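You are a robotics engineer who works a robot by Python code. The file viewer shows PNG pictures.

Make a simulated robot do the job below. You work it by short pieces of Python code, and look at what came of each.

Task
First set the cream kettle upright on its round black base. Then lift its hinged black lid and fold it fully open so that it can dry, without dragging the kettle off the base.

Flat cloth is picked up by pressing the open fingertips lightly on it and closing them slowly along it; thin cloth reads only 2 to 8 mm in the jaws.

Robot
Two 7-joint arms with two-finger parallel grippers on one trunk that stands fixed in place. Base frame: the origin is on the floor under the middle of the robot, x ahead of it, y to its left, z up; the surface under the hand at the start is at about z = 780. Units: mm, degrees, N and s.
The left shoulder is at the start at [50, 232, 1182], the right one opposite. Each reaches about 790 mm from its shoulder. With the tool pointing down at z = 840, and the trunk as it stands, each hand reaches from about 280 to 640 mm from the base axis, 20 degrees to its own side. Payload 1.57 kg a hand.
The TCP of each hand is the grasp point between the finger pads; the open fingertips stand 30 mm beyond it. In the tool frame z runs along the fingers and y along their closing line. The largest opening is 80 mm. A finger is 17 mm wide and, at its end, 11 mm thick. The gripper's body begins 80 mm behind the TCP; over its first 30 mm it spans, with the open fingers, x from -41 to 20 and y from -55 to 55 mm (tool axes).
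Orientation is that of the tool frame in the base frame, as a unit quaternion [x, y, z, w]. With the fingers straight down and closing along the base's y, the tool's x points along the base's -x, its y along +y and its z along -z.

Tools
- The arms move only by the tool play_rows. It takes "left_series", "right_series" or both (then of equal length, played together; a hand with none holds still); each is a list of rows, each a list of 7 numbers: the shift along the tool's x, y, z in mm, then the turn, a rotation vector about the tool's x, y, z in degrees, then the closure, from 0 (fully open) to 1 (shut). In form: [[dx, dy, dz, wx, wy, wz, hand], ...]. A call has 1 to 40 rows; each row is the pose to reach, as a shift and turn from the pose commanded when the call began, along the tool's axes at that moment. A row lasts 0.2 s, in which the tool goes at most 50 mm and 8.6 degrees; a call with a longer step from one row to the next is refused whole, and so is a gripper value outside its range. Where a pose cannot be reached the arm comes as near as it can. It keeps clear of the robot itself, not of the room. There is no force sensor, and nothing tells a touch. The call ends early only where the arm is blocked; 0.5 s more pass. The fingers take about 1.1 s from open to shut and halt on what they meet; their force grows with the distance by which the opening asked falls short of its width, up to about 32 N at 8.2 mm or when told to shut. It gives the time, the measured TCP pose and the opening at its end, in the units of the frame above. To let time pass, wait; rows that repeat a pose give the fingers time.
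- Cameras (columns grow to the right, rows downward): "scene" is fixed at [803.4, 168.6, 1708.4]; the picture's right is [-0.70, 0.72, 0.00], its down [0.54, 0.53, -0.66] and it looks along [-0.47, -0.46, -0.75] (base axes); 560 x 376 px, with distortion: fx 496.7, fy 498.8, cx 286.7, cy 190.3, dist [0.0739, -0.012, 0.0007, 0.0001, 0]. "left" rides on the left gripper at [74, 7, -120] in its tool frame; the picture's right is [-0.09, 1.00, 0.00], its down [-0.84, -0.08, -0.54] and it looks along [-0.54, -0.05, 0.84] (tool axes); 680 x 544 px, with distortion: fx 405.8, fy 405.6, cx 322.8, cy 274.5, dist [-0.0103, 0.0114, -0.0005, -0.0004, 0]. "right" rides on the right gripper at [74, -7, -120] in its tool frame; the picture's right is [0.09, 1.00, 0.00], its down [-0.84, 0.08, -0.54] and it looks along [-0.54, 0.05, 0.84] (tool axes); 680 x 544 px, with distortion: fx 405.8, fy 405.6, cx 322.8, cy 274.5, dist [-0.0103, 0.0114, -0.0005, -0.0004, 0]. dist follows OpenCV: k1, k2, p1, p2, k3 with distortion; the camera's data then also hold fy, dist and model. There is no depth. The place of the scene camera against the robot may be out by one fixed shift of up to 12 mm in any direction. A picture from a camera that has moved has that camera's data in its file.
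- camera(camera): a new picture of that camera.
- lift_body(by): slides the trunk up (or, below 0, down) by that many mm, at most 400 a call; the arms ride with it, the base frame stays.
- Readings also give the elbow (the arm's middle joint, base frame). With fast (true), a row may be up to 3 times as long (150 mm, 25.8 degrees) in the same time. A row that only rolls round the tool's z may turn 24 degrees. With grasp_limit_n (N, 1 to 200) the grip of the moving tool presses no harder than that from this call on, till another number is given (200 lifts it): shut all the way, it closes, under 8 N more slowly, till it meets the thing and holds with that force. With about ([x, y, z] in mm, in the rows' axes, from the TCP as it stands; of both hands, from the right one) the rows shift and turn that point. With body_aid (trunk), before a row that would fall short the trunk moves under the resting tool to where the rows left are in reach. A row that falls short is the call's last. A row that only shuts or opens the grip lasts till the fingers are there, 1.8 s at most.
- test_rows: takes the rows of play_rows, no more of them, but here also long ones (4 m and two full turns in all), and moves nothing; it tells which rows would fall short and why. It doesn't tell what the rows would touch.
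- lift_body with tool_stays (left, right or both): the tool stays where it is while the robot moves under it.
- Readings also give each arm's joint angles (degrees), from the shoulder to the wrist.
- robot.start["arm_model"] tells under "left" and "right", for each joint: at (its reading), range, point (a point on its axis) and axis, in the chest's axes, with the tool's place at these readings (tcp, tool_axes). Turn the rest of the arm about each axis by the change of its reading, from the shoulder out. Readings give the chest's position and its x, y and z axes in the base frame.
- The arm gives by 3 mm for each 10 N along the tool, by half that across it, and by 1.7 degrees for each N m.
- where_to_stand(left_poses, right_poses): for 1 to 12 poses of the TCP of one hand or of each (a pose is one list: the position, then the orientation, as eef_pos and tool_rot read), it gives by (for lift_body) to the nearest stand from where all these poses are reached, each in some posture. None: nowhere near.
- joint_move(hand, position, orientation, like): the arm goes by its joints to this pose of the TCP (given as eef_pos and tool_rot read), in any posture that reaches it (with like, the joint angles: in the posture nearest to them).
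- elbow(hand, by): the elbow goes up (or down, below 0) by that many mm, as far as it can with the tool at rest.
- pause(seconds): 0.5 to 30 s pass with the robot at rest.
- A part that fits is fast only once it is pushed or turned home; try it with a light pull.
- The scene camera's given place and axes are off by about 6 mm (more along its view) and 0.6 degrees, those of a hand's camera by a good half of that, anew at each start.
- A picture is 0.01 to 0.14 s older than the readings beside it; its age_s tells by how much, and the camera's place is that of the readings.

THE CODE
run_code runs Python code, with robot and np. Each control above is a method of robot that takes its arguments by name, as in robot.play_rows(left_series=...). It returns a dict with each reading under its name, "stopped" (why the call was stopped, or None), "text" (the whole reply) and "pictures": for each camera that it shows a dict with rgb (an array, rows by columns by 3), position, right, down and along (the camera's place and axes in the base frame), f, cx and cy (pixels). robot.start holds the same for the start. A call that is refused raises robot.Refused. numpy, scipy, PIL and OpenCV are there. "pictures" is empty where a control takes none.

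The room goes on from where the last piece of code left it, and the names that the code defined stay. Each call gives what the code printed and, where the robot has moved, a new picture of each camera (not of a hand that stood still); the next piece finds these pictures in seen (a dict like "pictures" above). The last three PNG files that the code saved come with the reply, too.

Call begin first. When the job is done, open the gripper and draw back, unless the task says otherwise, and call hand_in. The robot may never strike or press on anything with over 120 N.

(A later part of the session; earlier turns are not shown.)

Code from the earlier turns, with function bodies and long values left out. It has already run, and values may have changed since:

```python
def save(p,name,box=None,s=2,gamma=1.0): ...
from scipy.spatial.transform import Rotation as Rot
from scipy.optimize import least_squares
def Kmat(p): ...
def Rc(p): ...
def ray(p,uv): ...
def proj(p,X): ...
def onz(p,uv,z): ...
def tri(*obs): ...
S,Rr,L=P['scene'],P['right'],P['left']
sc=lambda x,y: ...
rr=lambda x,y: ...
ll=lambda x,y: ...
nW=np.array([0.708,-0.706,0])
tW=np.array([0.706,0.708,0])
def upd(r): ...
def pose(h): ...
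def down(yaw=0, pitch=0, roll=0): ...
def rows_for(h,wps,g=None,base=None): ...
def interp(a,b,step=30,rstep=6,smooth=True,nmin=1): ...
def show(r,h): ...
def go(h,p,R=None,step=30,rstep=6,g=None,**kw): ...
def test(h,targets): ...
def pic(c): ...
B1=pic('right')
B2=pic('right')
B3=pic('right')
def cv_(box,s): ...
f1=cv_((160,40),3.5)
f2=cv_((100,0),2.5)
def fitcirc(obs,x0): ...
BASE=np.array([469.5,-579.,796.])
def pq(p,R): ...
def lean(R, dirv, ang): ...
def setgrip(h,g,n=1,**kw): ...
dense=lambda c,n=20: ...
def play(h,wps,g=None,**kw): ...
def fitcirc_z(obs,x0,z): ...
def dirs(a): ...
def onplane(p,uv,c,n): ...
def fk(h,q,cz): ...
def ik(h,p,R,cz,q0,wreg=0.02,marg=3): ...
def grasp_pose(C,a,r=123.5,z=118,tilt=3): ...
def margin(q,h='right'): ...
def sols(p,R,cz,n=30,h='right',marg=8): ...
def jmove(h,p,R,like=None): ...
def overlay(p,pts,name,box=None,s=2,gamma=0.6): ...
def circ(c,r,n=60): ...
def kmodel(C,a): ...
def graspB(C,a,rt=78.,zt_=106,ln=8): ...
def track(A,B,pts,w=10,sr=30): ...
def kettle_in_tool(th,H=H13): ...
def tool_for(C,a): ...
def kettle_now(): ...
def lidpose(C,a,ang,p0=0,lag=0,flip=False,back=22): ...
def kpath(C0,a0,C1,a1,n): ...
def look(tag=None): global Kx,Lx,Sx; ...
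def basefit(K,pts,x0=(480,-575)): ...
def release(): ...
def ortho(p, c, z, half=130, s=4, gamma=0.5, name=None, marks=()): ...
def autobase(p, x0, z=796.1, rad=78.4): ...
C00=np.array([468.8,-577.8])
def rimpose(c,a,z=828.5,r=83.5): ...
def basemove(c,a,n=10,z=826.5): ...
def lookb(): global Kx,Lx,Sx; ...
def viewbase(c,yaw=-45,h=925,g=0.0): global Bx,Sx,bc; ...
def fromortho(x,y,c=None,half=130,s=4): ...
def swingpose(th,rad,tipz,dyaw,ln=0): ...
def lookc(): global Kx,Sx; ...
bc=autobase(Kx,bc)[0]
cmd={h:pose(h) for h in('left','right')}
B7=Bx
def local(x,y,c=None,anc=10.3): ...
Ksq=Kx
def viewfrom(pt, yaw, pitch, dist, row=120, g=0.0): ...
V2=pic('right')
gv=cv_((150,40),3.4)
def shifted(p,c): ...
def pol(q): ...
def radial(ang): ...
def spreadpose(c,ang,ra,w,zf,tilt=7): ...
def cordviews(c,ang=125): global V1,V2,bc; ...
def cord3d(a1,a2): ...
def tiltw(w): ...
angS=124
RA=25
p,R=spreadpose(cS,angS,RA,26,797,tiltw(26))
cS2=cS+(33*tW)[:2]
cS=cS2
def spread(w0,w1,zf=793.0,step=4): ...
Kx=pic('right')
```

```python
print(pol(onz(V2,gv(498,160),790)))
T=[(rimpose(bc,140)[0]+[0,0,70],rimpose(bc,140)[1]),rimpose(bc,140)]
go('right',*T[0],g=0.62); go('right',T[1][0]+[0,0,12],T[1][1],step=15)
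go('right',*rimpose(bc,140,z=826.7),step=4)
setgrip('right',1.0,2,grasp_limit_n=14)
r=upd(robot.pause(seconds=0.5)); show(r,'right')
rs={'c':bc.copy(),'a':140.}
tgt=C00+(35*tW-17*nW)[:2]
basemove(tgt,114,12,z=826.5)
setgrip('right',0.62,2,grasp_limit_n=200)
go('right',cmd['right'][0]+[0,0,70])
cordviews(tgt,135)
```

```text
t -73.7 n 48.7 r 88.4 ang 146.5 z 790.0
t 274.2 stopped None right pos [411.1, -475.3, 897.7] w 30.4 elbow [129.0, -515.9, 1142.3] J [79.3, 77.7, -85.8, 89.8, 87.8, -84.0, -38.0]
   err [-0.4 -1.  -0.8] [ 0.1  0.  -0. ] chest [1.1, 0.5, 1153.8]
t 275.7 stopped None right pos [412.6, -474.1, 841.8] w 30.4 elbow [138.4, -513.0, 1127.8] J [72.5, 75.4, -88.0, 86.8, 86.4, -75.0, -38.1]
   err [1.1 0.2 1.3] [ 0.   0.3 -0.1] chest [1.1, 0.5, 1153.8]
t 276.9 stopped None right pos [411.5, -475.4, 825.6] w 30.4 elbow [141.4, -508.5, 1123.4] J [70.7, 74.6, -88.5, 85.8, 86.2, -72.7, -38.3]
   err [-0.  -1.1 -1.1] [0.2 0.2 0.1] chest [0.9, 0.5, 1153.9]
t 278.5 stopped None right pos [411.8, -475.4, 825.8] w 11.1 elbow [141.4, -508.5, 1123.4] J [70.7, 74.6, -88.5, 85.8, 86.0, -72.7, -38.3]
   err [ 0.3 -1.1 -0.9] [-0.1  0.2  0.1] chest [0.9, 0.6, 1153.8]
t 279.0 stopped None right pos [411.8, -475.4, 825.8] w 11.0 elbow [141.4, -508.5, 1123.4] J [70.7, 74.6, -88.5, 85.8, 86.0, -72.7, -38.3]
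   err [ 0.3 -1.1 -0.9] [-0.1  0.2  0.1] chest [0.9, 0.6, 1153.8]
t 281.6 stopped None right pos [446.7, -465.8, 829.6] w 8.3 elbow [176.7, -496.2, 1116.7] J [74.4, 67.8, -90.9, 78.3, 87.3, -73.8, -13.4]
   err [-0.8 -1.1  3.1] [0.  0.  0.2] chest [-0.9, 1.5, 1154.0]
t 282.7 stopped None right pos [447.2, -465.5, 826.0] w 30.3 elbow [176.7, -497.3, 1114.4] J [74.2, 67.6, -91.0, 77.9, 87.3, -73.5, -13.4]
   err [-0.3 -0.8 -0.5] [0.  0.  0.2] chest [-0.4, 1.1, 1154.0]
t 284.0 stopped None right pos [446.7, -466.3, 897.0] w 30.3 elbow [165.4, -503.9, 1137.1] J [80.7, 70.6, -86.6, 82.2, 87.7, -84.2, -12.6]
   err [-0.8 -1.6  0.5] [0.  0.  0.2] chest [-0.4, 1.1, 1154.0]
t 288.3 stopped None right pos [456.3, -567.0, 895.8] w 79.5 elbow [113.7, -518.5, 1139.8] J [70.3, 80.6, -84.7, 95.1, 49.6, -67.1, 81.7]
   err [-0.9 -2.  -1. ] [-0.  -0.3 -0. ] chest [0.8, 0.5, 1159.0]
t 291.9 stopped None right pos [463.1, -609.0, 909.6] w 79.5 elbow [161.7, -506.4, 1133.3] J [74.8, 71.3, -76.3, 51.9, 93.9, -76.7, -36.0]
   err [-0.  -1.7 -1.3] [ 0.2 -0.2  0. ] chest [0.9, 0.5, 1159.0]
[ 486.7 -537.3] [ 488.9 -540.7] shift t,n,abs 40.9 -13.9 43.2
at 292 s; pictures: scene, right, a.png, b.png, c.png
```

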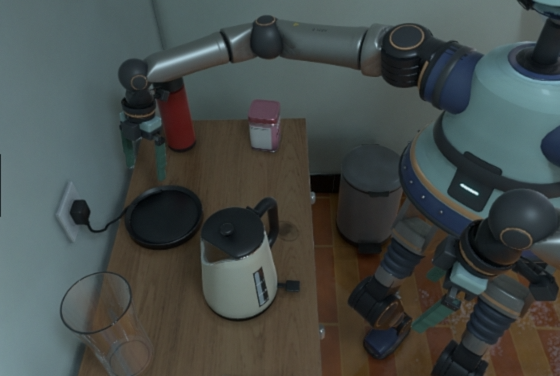

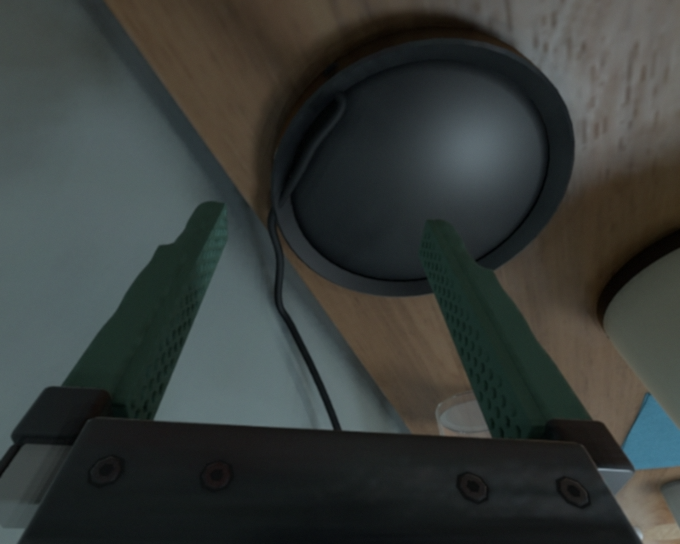

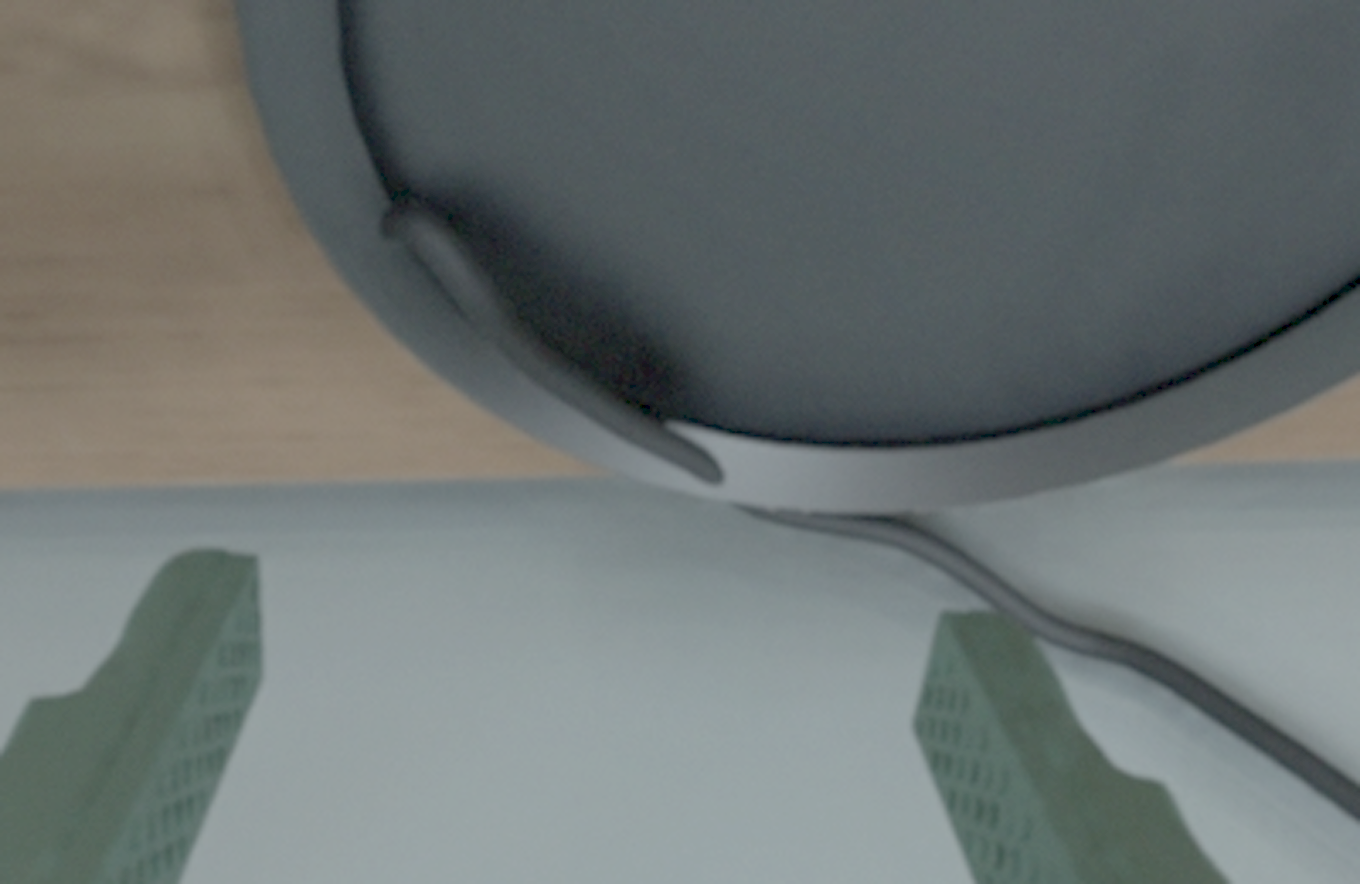

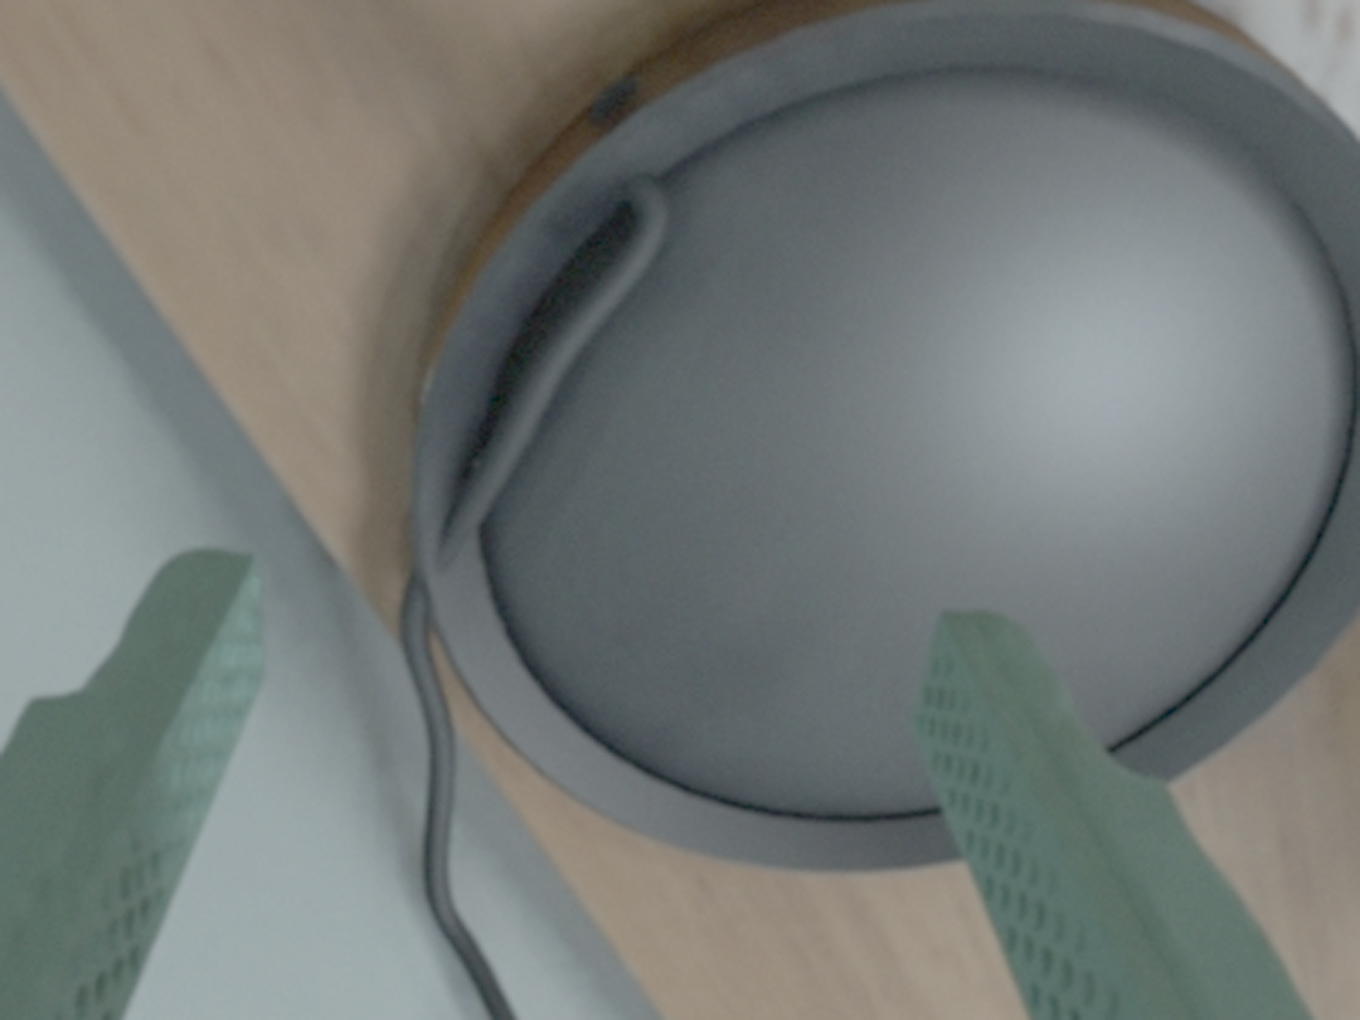

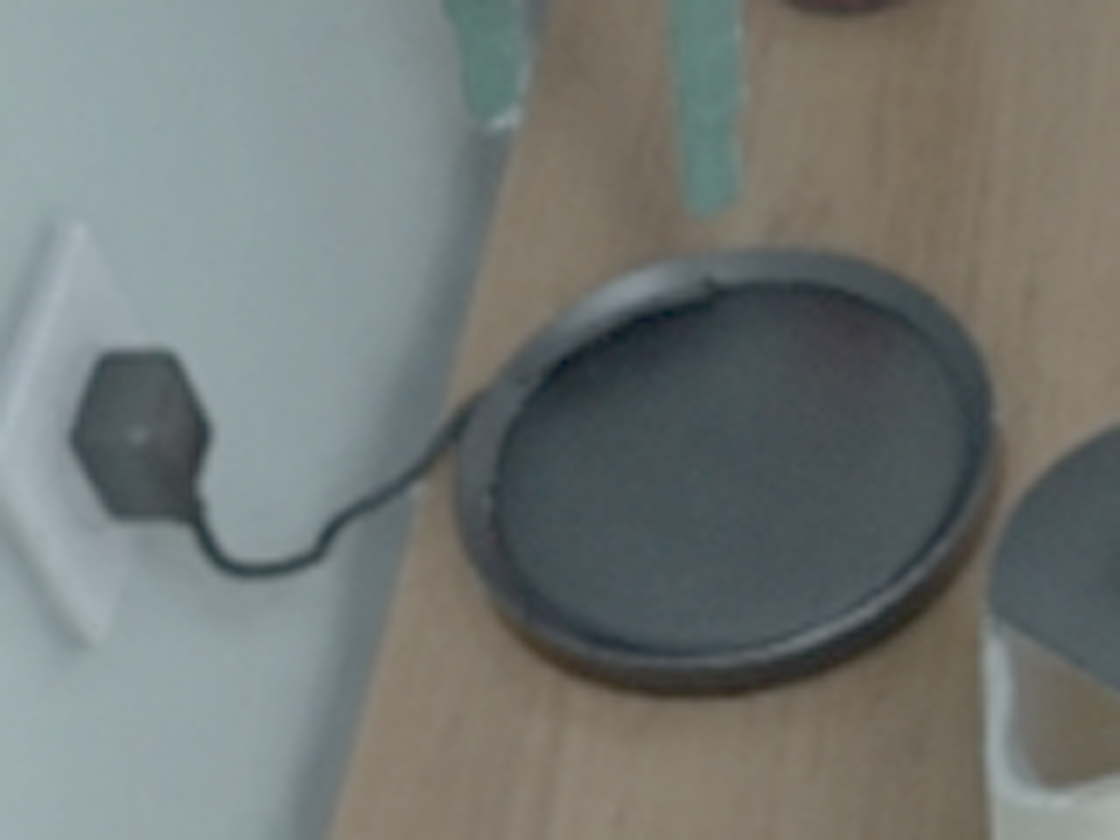

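```python
cc=cord3d([(395,225),(420,220),(450,258),(490,315),(540,362),(600,402),(660,440),(712,472)],
 [(635,192),(652,205),(650,238),(610,295),(560,360),(520,430),(480,500),(445,560)])
cc=cord3d([(790,517),(880,528),(950,562),(1030,615),(1120,648),(1220,705)],
 [(418,590),(412,630),(428,680),(443,740),(438,820),(438,895),(470,955),(500,1010)])
print(pol(onz(V2,gv(614,103),790)))
```

```text
t -75.2 n 18.5 r 77.4 ang 166.2 z 800.6 [0.0, 0.0]
t -71.4 n 18.2 r 73.7 ang 165.7 z 800.2 [0.0, 0.0]
t -67.6 n 22.6 r 71.3 ang 161.5 z 803.3 [0.0, 0.0]
t -63.0 n 31.5 r 70.5 ang 153.4 z 806.0 [0.1, 0.1]
t -56.7 n 42.3 r 70.7 ang 143.3 z 806.2 [0.0, 0.0]
t -48.3 n 53.4 r 72.0 ang 132.1 z 805.4 [0.0, 0.0]
t -39.1 n 65.2 r 76.0 ang 121.0 z 804.3 [0.1, 0.1]
t -30.4 n 76.7 r 82.5 ang 111.6 z 802.9 [0.0, 0.0]
t -16.0 n 91.1 r 92.5 ang 100.0 z 803.0 [0.0, 0.0]
t 1.1 n 96.6 r 96.7 ang 89.3 z 802.1 [0.0, 0.0]
t 14.8 n 102.6 r 103.7 ang 81.8 z 806.1 [0.0, 0.0]
t 31.0 n 111.6 r 115.9 ang 74.5 z 812.6 [0.0, 0.0]
t 48.7 n 116.3 r 126.1 ang 67.3 z 817.5 [0.0, 0.0]
t 64.2 n 112.6 r 129.6 ang 60.3 z 830.9 [0.9, 0.9]
t -85.6 n 18.1 r 87.5 ang 168.1 z 790.0
at 292 s; pictures: none, as the robot has not moved
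```

```python
def angle_of(p,uv,z,c):
    q=onz(p,uv,z); d=np.array([q[0]-c[0],q[1]-c[1],0]); return round(np.degrees(np.arctan2(d@nW,d@tW))%360,1),round(np.hypot(d[0],d[1]),1)
Kq=dict(Ksq); Kq['position']=np.array(Ksq['position'])+[-0.5,-0.9,-1.3]
gq=cv_((180,60),2.5)
gro=[gq(*q) for q in [(680,174),(520,195),(900,222),(1048,440),(190,560),(230,420),(980,690),(290,760)]]
s=least_squares(lambda x:[np.hypot(*(onz(Kq,u_,796.1)[:2]-x))-78.4 for u_ in gro],[487,-543]); print(s.x,s.fun)
print('patch',angle_of(Kq,gq(351,180),790,s.x),'emerge',angle_of(Kq,gq(372,262),799,s.x))
for nm,p,uv in [('B1',B1,f1(232,358)),('B2',B2,f2(278,466)),('B3',B3,f2(513,638)),('Rr',Rr,rr(110,105))]:
    print(nm,angle_of(p,uv,799,autobase(p,BASE)[0]))
print('B7',angle_of(B7,proj(B7,fromortho(838,462,np.array([487.4,-543.2]))+[0,0,799])[0],799,[487.4,-543.2]))
```

```text
[ 486.2 -544.5] [-1.1 -0.2 -1.1 -3.3 -0.4  0.  -2.5 -6.3]
patch (np.float64(171.9), np.float64(89.3)) emerge (np.float64(170.1), np.float64(79.7))
B1 (np.float64(193.4), np.float64(81.4))
B2 (np.float64(194.6), np.float64(79.6))
B3 (np.float64(192.3), np.float64(80.2))
Rr (np.float64(192.8), np.float64(80.7))
B7 (np.float64(169.7), np.float64(80.8))
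at 292 s; pictures: none, as the robot has not moved
```

```python
e=radial(158); pc=np.array([bc[0],bc[1],0])+68.5*e; Rq=down(np.degrees(np.arctan2(e[1],e[0]))+180)
r=test('right',[(pc+[0,0,880],Rq),(pc+[0,0,820],Rq)])
go('right',pc+[0,0,880],Rq,g=1.0); go('right',pc+[0,0,845],Rq,step=12)
ims=[pic('right')['rgb'][120:300,220:440]]
for z in (836,832,829,826):
    go('right',pc+[0,0,z],Rq,step=2); ims.append(pic('right')['rgb'][120:300,220:440])
save(np.vstack([np.hstack(ims[:3]),np.hstack(ims[2:])]),'a.png',None,2.4,0.45)
```

```text
6 every row is in reach
t 294.9 stopped None right pos [460.9, -603.6, 878.9] w 0.0 elbow [204.8, -479.9, 1126.8] J [76.5, 61.4, -81.7, 40.3, 88.4, -82.7, -88.5]
   err [-0.3 -1.5 -1.1] [-0.2  0.   0.1] chest [0.9, 0.5, 1159.4]
t 296.1 stopped None right pos [461.0, -602.5, 845.1] w 0.0 elbow [210.2, -475.1, 1108.3] J [71.9, 58.8, -80.8, 36.3, 89.5, -78.6, -90.3]
   err [-0.2 -0.4  0.1] [-0.1 -0.1  0.1] chest [1.0, 0.5, 1159.4]
t 297.6 stopped None right pos [461.6, -601.8, 834.9] w 0.0 elbow [213.2, -472.7, 1106.5] J [70.8, 58.1, -80.6, 35.2, 89.8, -77.7, -90.8]
   err [ 0.4  0.3 -1.1] [-0.1 -0.1  0.1] chest [0.9, 0.5, 1159.4]
t 298.5 stopped None right pos [461.4, -602.5, 834.1] w 0.0 elbow [213.6, -472.5, 1105.2] J [70.5, 57.8, -80.5, 34.5, 89.9, -77.3, -91.1]
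   err [ 0.2 -0.4  2.1] [-0.2 -0.1 -0.1] chest [0.6, 0.8, 1159.5]
t 299.2 stopped None right pos [461.1, -602.7, 831.5] w 0.0 elbow [219.6, -467.6, 1105.4] J [70.4, 57.0, -80.3, 33.0, 89.9, -77.3, -91.8]
   err [-0.1 -0.6  2.5] [-0.1 -0.1 -0.1] chest [-0.5, 0.7, 1159.5]
t 299.8 stopped None right pos [461.2, -602.8, 831.2] w 0.0 elbow [219.6, -467.6, 1105.4] J [70.2, 57.0, -80.2, 33.1, 89.8, -77.1, -91.7]
   err [ 0.  -0.7  5.2] [-0.4 -0.3 -0.2] chest [-0.8, 0.9, 1159.5]
at 300 s; pictures: scene, right, a.png
```

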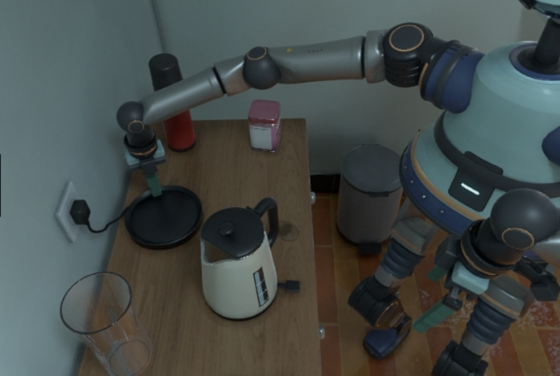

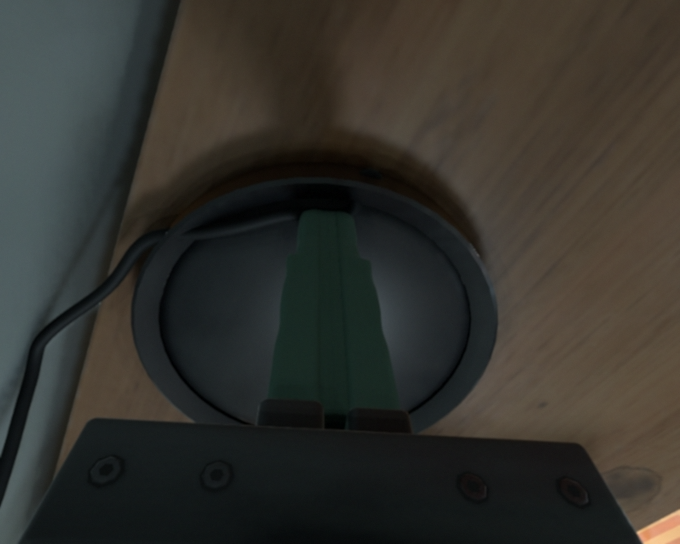

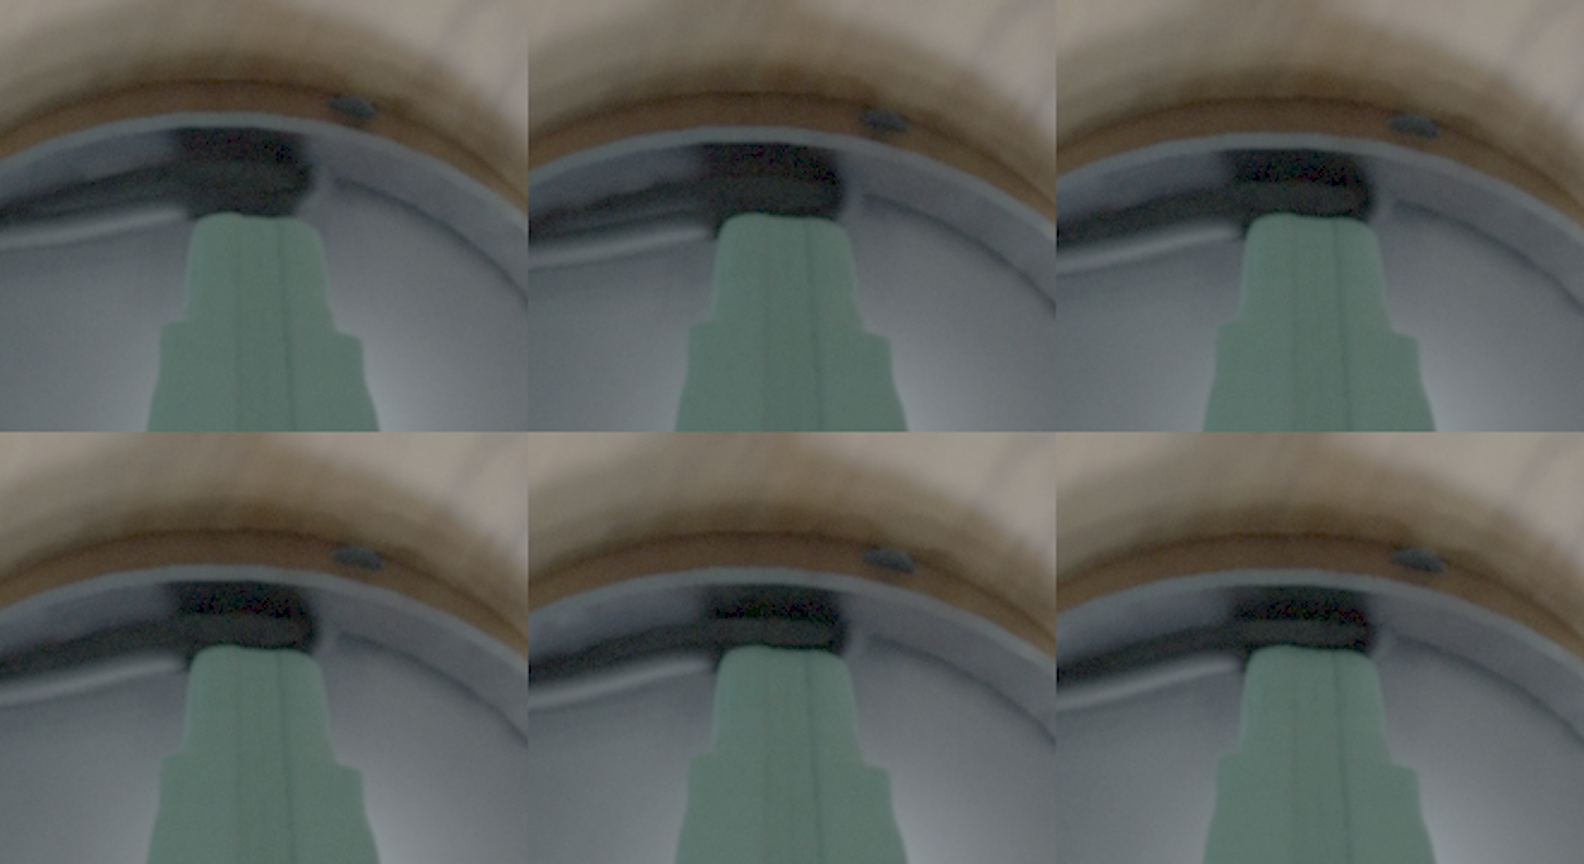

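```python
go('right',pc+[0,0,865],Rq,step=8)
azr=45-162
p,R=rimpose(bc,azr,z=826.7,r=78); R=down(azr+90)
r=test('right',[(p+[0,0,40],R),(p,R)])
go('right',p+[0,0,40],R,g=0.55); go('right',p+[0,0,14],R,step=10)
Kx=pic('right'); pp,RR=pose('right')
tips=[pp-[0,0,14]+RR.apply([x,y,30]) for y in (-18,18,-28,28) for x in np.linspace(-8.5,8.5,6)]
overlay(Kx,[np.array(tips)],'a.png',(150,60,500,340),3.6,0.45)
```

```text
t 301.7 stopped None right pos [461.3, -602.9, 865.1] w 0.0 elbow [204.7, -479.1, 1118.7] J [73.9, 60.1, -79.5, 38.5, 87.7, -81.5, -89.3]
   err [ 0.1 -0.8  0.1] [-0.2 -0.1 -0.1] chest [-0.1, -0.2, 1159.5]
9 every row is in reach
t 306.2 stopped None right pos [452.2, -609.4, 865.9] w 36.1 elbow [201.4, -482.4, 1119.4] J [74.7, 62.1, -82.4, 39.8, 90.1, -80.6, 4.4]
   err [-0.2 -0.9 -0.8] [ 0.1 -0.1 -0.1] chest [0.0, -0.4, 1159.7]
t 307.2 stopped None right pos [453.8, -609.2, 841.0] w 36.1 elbow [207.9, -479.7, 1109.7] J [71.2, 60.0, -81.7, 36.5, 91.1, -77.7, 2.8]
   err [ 1.4 -0.7  0.3] [ 0.2 -0.1 -0.1] chest [0.0, -0.5, 1159.7]
at 307 s; pictures: scene, right, a.png
```

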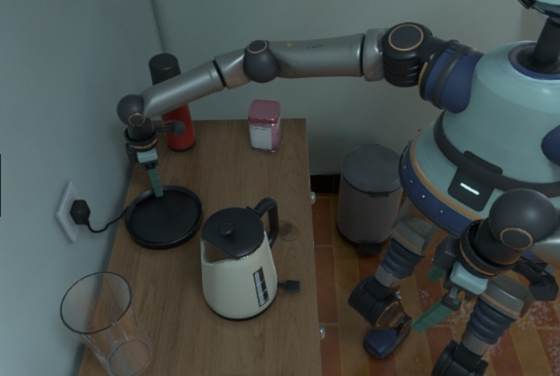

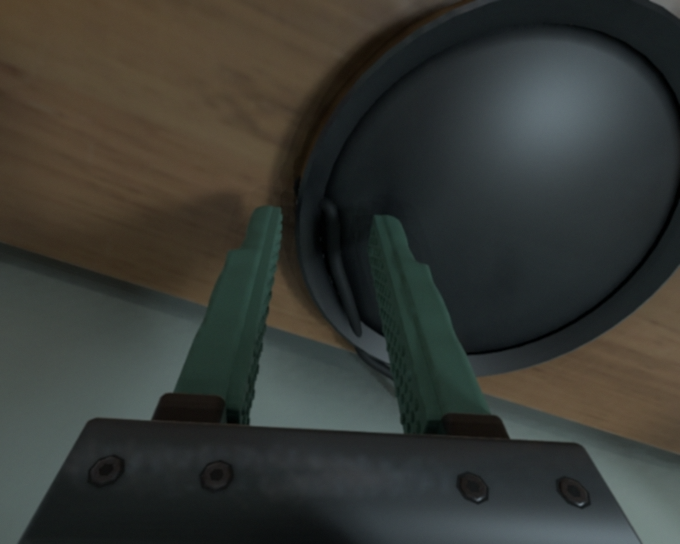

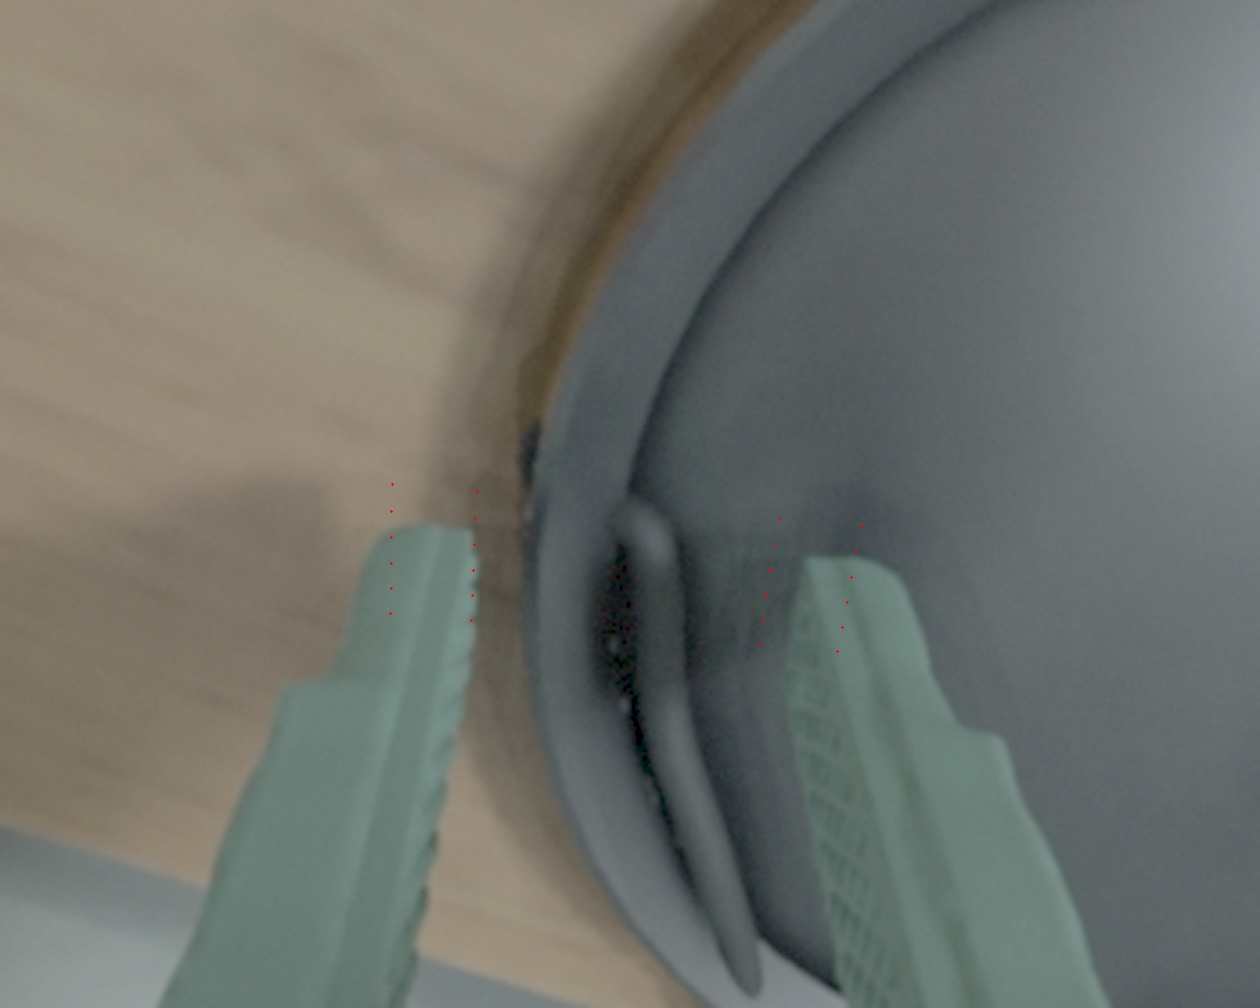

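```python
go('right',p,R,step=4)
ims=[]
for F in (3,6,10):
    setgrip('right',0.9,1,grasp_limit_n=F)
    r=upd(robot.pause(seconds=2.0)); print('F',F,r['right_gripper_width'],r['right_eef_pos'])
    ims.append(pic('right')['rgb'][130:370,250:420])
save(np.hstack(ims),'a.png',None,3.2,0.42)
```

```text
t 308.6 stopped None right pos [453.3, -609.4, 826.4] w 36.1 elbow [210.8, -474.6, 1102.4] J [69.5, 58.5, -81.3, 34.2, 91.6, -76.2, 1.7]
   err [ 0.9 -0.9 -0.3] [ 0.1 -0.  -0.1] chest [0.0, -0.4, 1159.7]
t 313.8 stopped None right pos [452.9, -609.8, 826.9] w 19.4 elbow [210.8, -477.2, 1104.9] J [69.5, 58.6, -81.3, 34.3, 91.5, -76.2, 1.7]
   err [ 0.5 -1.3  0.2] [-0.  -0.1 -0.1] chest [-0.2, -0.3, 1159.7]
F 3 19.5 [451.6, -609.3, 826.9]
t 316.9 stopped None right pos [451.7, -609.3, 827.0] w 17.3 elbow [209.9, -475.1, 1103.6] J [69.5, 58.7, -81.3, 34.6, 91.3, -76.1, 1.8]
   err [-0.7 -0.8  0.3] [-0.2 -0.1  0.3] chest [-0.3, -0.3, 1159.7]
F 6 17.0 [451.7, -609.3, 827.0]
t 320.0 stopped None right pos [451.6, -609.6, 827.2] w 15.9 elbow [208.3, -472.3, 1103.6] J [69.5, 59.0, -81.3, 35.0, 91.3, -76.0, 2.2]
   err [-0.8 -1.1  0.5] [-0.1 -0.2 -0.1] chest [-0.2, -0.3, 1159.7]
F 10 14.7 [452.0, -609.6, 827.4]
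at 322 s; pictures: scene, right, a.png
```

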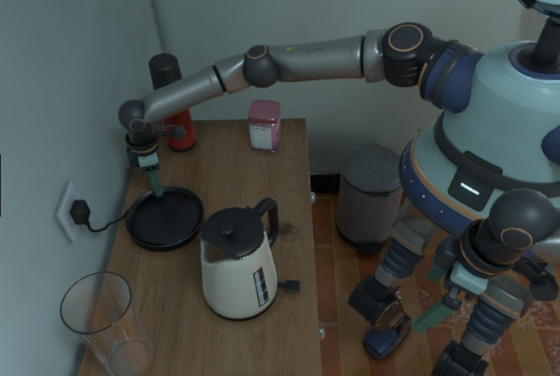

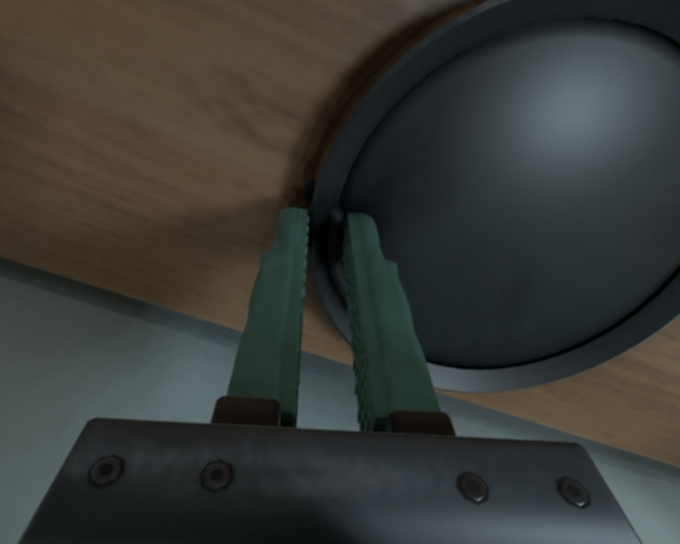

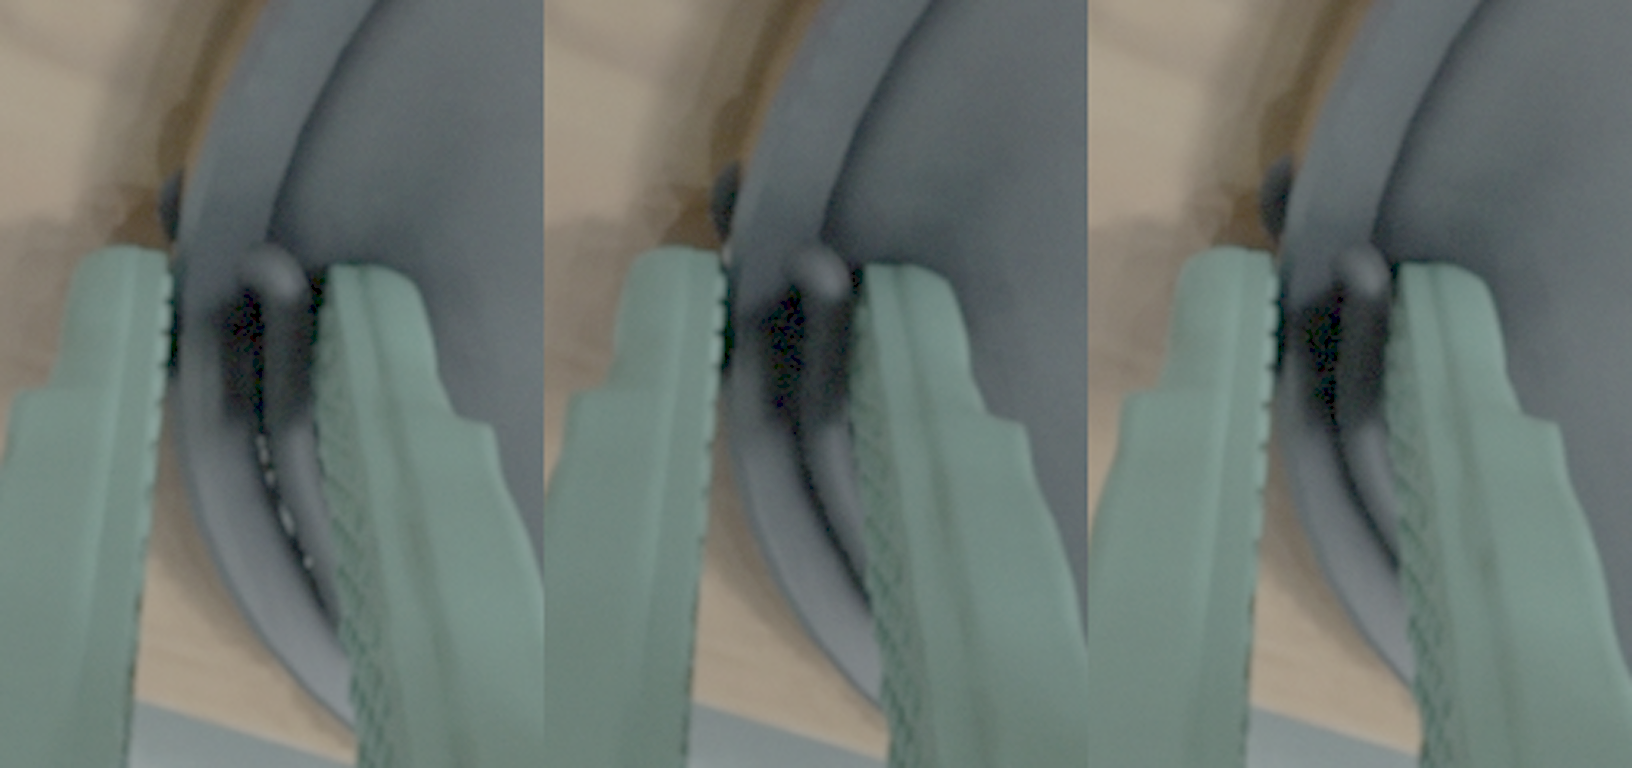

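```python
ims=[]
for F in (16,24):
    setgrip('right',1.0,1,grasp_limit_n=F)
    r=upd(robot.pause(seconds=3.0)); print('F',F,r['right_gripper_width'],r['right_eef_pos'])
    ims.append(pic('right')['rgb'][130:370,250:420])
for F in (3,):
    setgrip('right',1.0,1,grasp_limit_n=F)
    r=upd(robot.pause(seconds=2.0)); print('F',F,r['right_gripper_width'],r['right_eef_pos'])
    ims.append(pic('right')['rgb'][130:370,250:420])
save(np.hstack(ims),'a.png',None,3.2,0.42)
```

```text
t 329.1 stopped None right pos [452.9, -608.6, 828.4] w 12.5 elbow [212.6, -473.2, 1103.8] J [69.6, 58.6, -81.2, 34.4, 91.3, -76.3, 1.7]
   err [ 0.5 -0.1  1.7] [-0.1 -0.1  0.2] chest [-0.2, -0.3, 1159.7]
F 16 12.5 [452.9, -608.6, 828.4]
t 332.9 stopped None right pos [452.7, -608.7, 828.5] w 11.4 elbow [210.4, -473.3, 1105.0] J [69.6, 58.7, -81.2, 34.5, 91.3, -76.3, 1.6]
   err [ 0.3 -0.2  1.8] [-0.  -0.1  0.3] chest [-0.2, -0.3, 1159.7]
F 24 9.7 [452.7, -609.9, 827.9]
t 337.0 stopped None right pos [453.3, -608.1, 828.4] w 13.3 elbow [210.9, -474.5, 1105.1] J [69.6, 59.0, -81.1, 35.2, 91.2, -76.2, 2.2]
   err [0.9 0.4 1.7] [-0.1 -0.2  0.2] chest [-0.4, -0.1, 1159.7]
F 3 14.1 [453.3, -607.7, 828.2]
at 339 s; pictures: scene, a.png
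```

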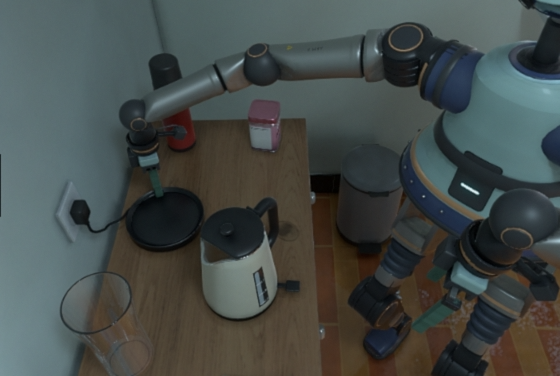

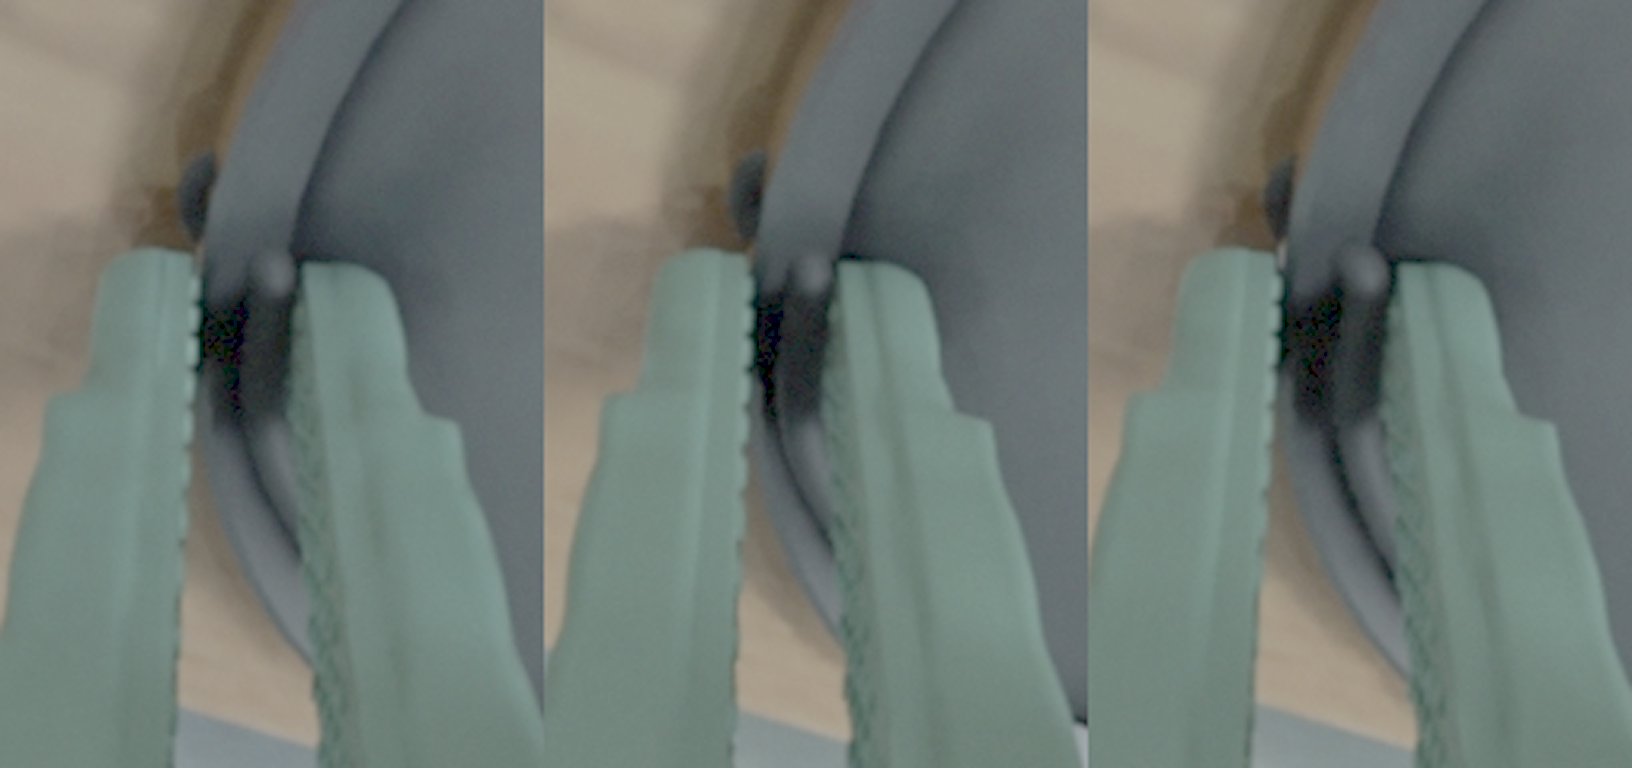

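```python
setgrip('right',1.0,1,grasp_limit_n=30); r=upd(robot.pause(seconds=3.0)); print('F30',r['right_gripper_width'])
setgrip('right',1.0,1,grasp_limit_n=16)
Kx=pic('right'); cn=autobase(Kx,bc+np.array([3,6]))[0]; print('base',cn)
p0,R0=cmd['right']; tgt=C00+(39*tW-10*nW)[:2]; w=[]
for s in np.linspace(0,1,8)[1:]:
    D=Rot.from_euler('z',-9*s,degrees=True); w.append((np.r_[cn+(tgt-cn)*s,0]+D.apply(p0-np.r_[cn,0]),D*R0))
play('right',w)
setgrip('right',0.6,2,grasp_limit_n=200)
go('right',cmd['right'][0]+[0,0,25],step=8)
go('right',cmd['right'][0]+[-15,15,50])
cordviews(tgt,145)
```

```text
t 342.0 stopped None right pos [452.8, -610.7, 828.8] w 10.6 elbow [211.0, -472.8, 1104.4] J [69.6, 58.8, -81.0, 34.5, 91.3, -76.4, 1.5]
   err [ 0.4 -2.2  2.1] [ 0.1 -0.4  0.1] chest [-0.4, -0.1, 1159.7]
F30 9.4
t 345.9 stopped None right pos [452.1, -609.4, 829.6] w 9.8 elbow [208.2, -473.7, 1105.8] J [69.6, 58.9, -81.0, 34.7, 91.2, -76.4, 1.6]
   err [-0.3 -0.9  2.9] [ 0.1 -0.2  0.2] chest [-0.3, 0.4, 1161.0]
base [ 486.9 -531.8]
t 348.2 stopped None right pos [446.1, -612.5, 830.1] w 8.8 elbow [201.3, -479.7, 1105.1] J [68.8, 60.8, -80.2, 37.1, 91.5, -76.1, 10.8]
   err [2.9 0.9 3.4] [ 0.1 -0.7  0.4] chest [-0.2, 0.8, 1161.0]
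t 349.2 stopped None right pos [443.2, -614.7, 824.6] w 31.6 elbow [204.8, -480.1, 1107.1] J [68.4, 60.4, -80.3, 35.8, 91.5, -76.3, 10.5]
   err [ 0.  -1.3 -2.1] [ 0.4  0.  -0.1] chest [0.2, 0.0, 1161.0]
t 350.6 stopped None right pos [442.7, -615.2, 850.5] w 31.7 elbow [196.4, -483.1, 1113.0] J [71.1, 62.9, -79.7, 39.8, 89.9, -79.4, 12.4]
   err [-0.5 -1.8 -1.2] [ 0.4  0.  -0.1] chest [0.4, 1.1, 1160.2]
t 351.7 stopped None right pos [428.0, -598.8, 902.4] w 31.7 elbow [160.3, -509.0, 1138.4] J [74.9, 71.9, -78.0, 57.2, 87.5, -85.3, 21.2]
   err [-0.2 -0.4  0.7] [ 0.1 -0.1 -0.3] chest [0.4, 1.1, 1160.2]
t 354.0 stopped None right pos [456.1, -565.7, 895.4] w 80.0 elbow [114.0, -518.7, 1137.6] J [67.3, 80.8, -81.8, 95.3, 49.2, -67.1, 81.4]
   err [ 1.9  0.4 -1.4] [-0. -0.  0.] chest [0.4, 1.1, 1160.2]
t 357.5 stopped None right pos [460.7, -609.9, 910.5] w 80.0 elbow [156.3, -505.4, 1131.9] J [72.7, 71.7, -73.4, 52.1, 93.1, -77.2, -36.2]
   err [ 0.6 -1.5 -0.4] [ 0.4  0.  -0.1] chest [0.4, 1.1, 1160.2]
[ 483.4 -538.7] [ 484.9 -541.5] shift t,n,abs 37.5 -15.8 40.7
at 358 s; pictures: scene, right, a.png, b.png, c.png
```

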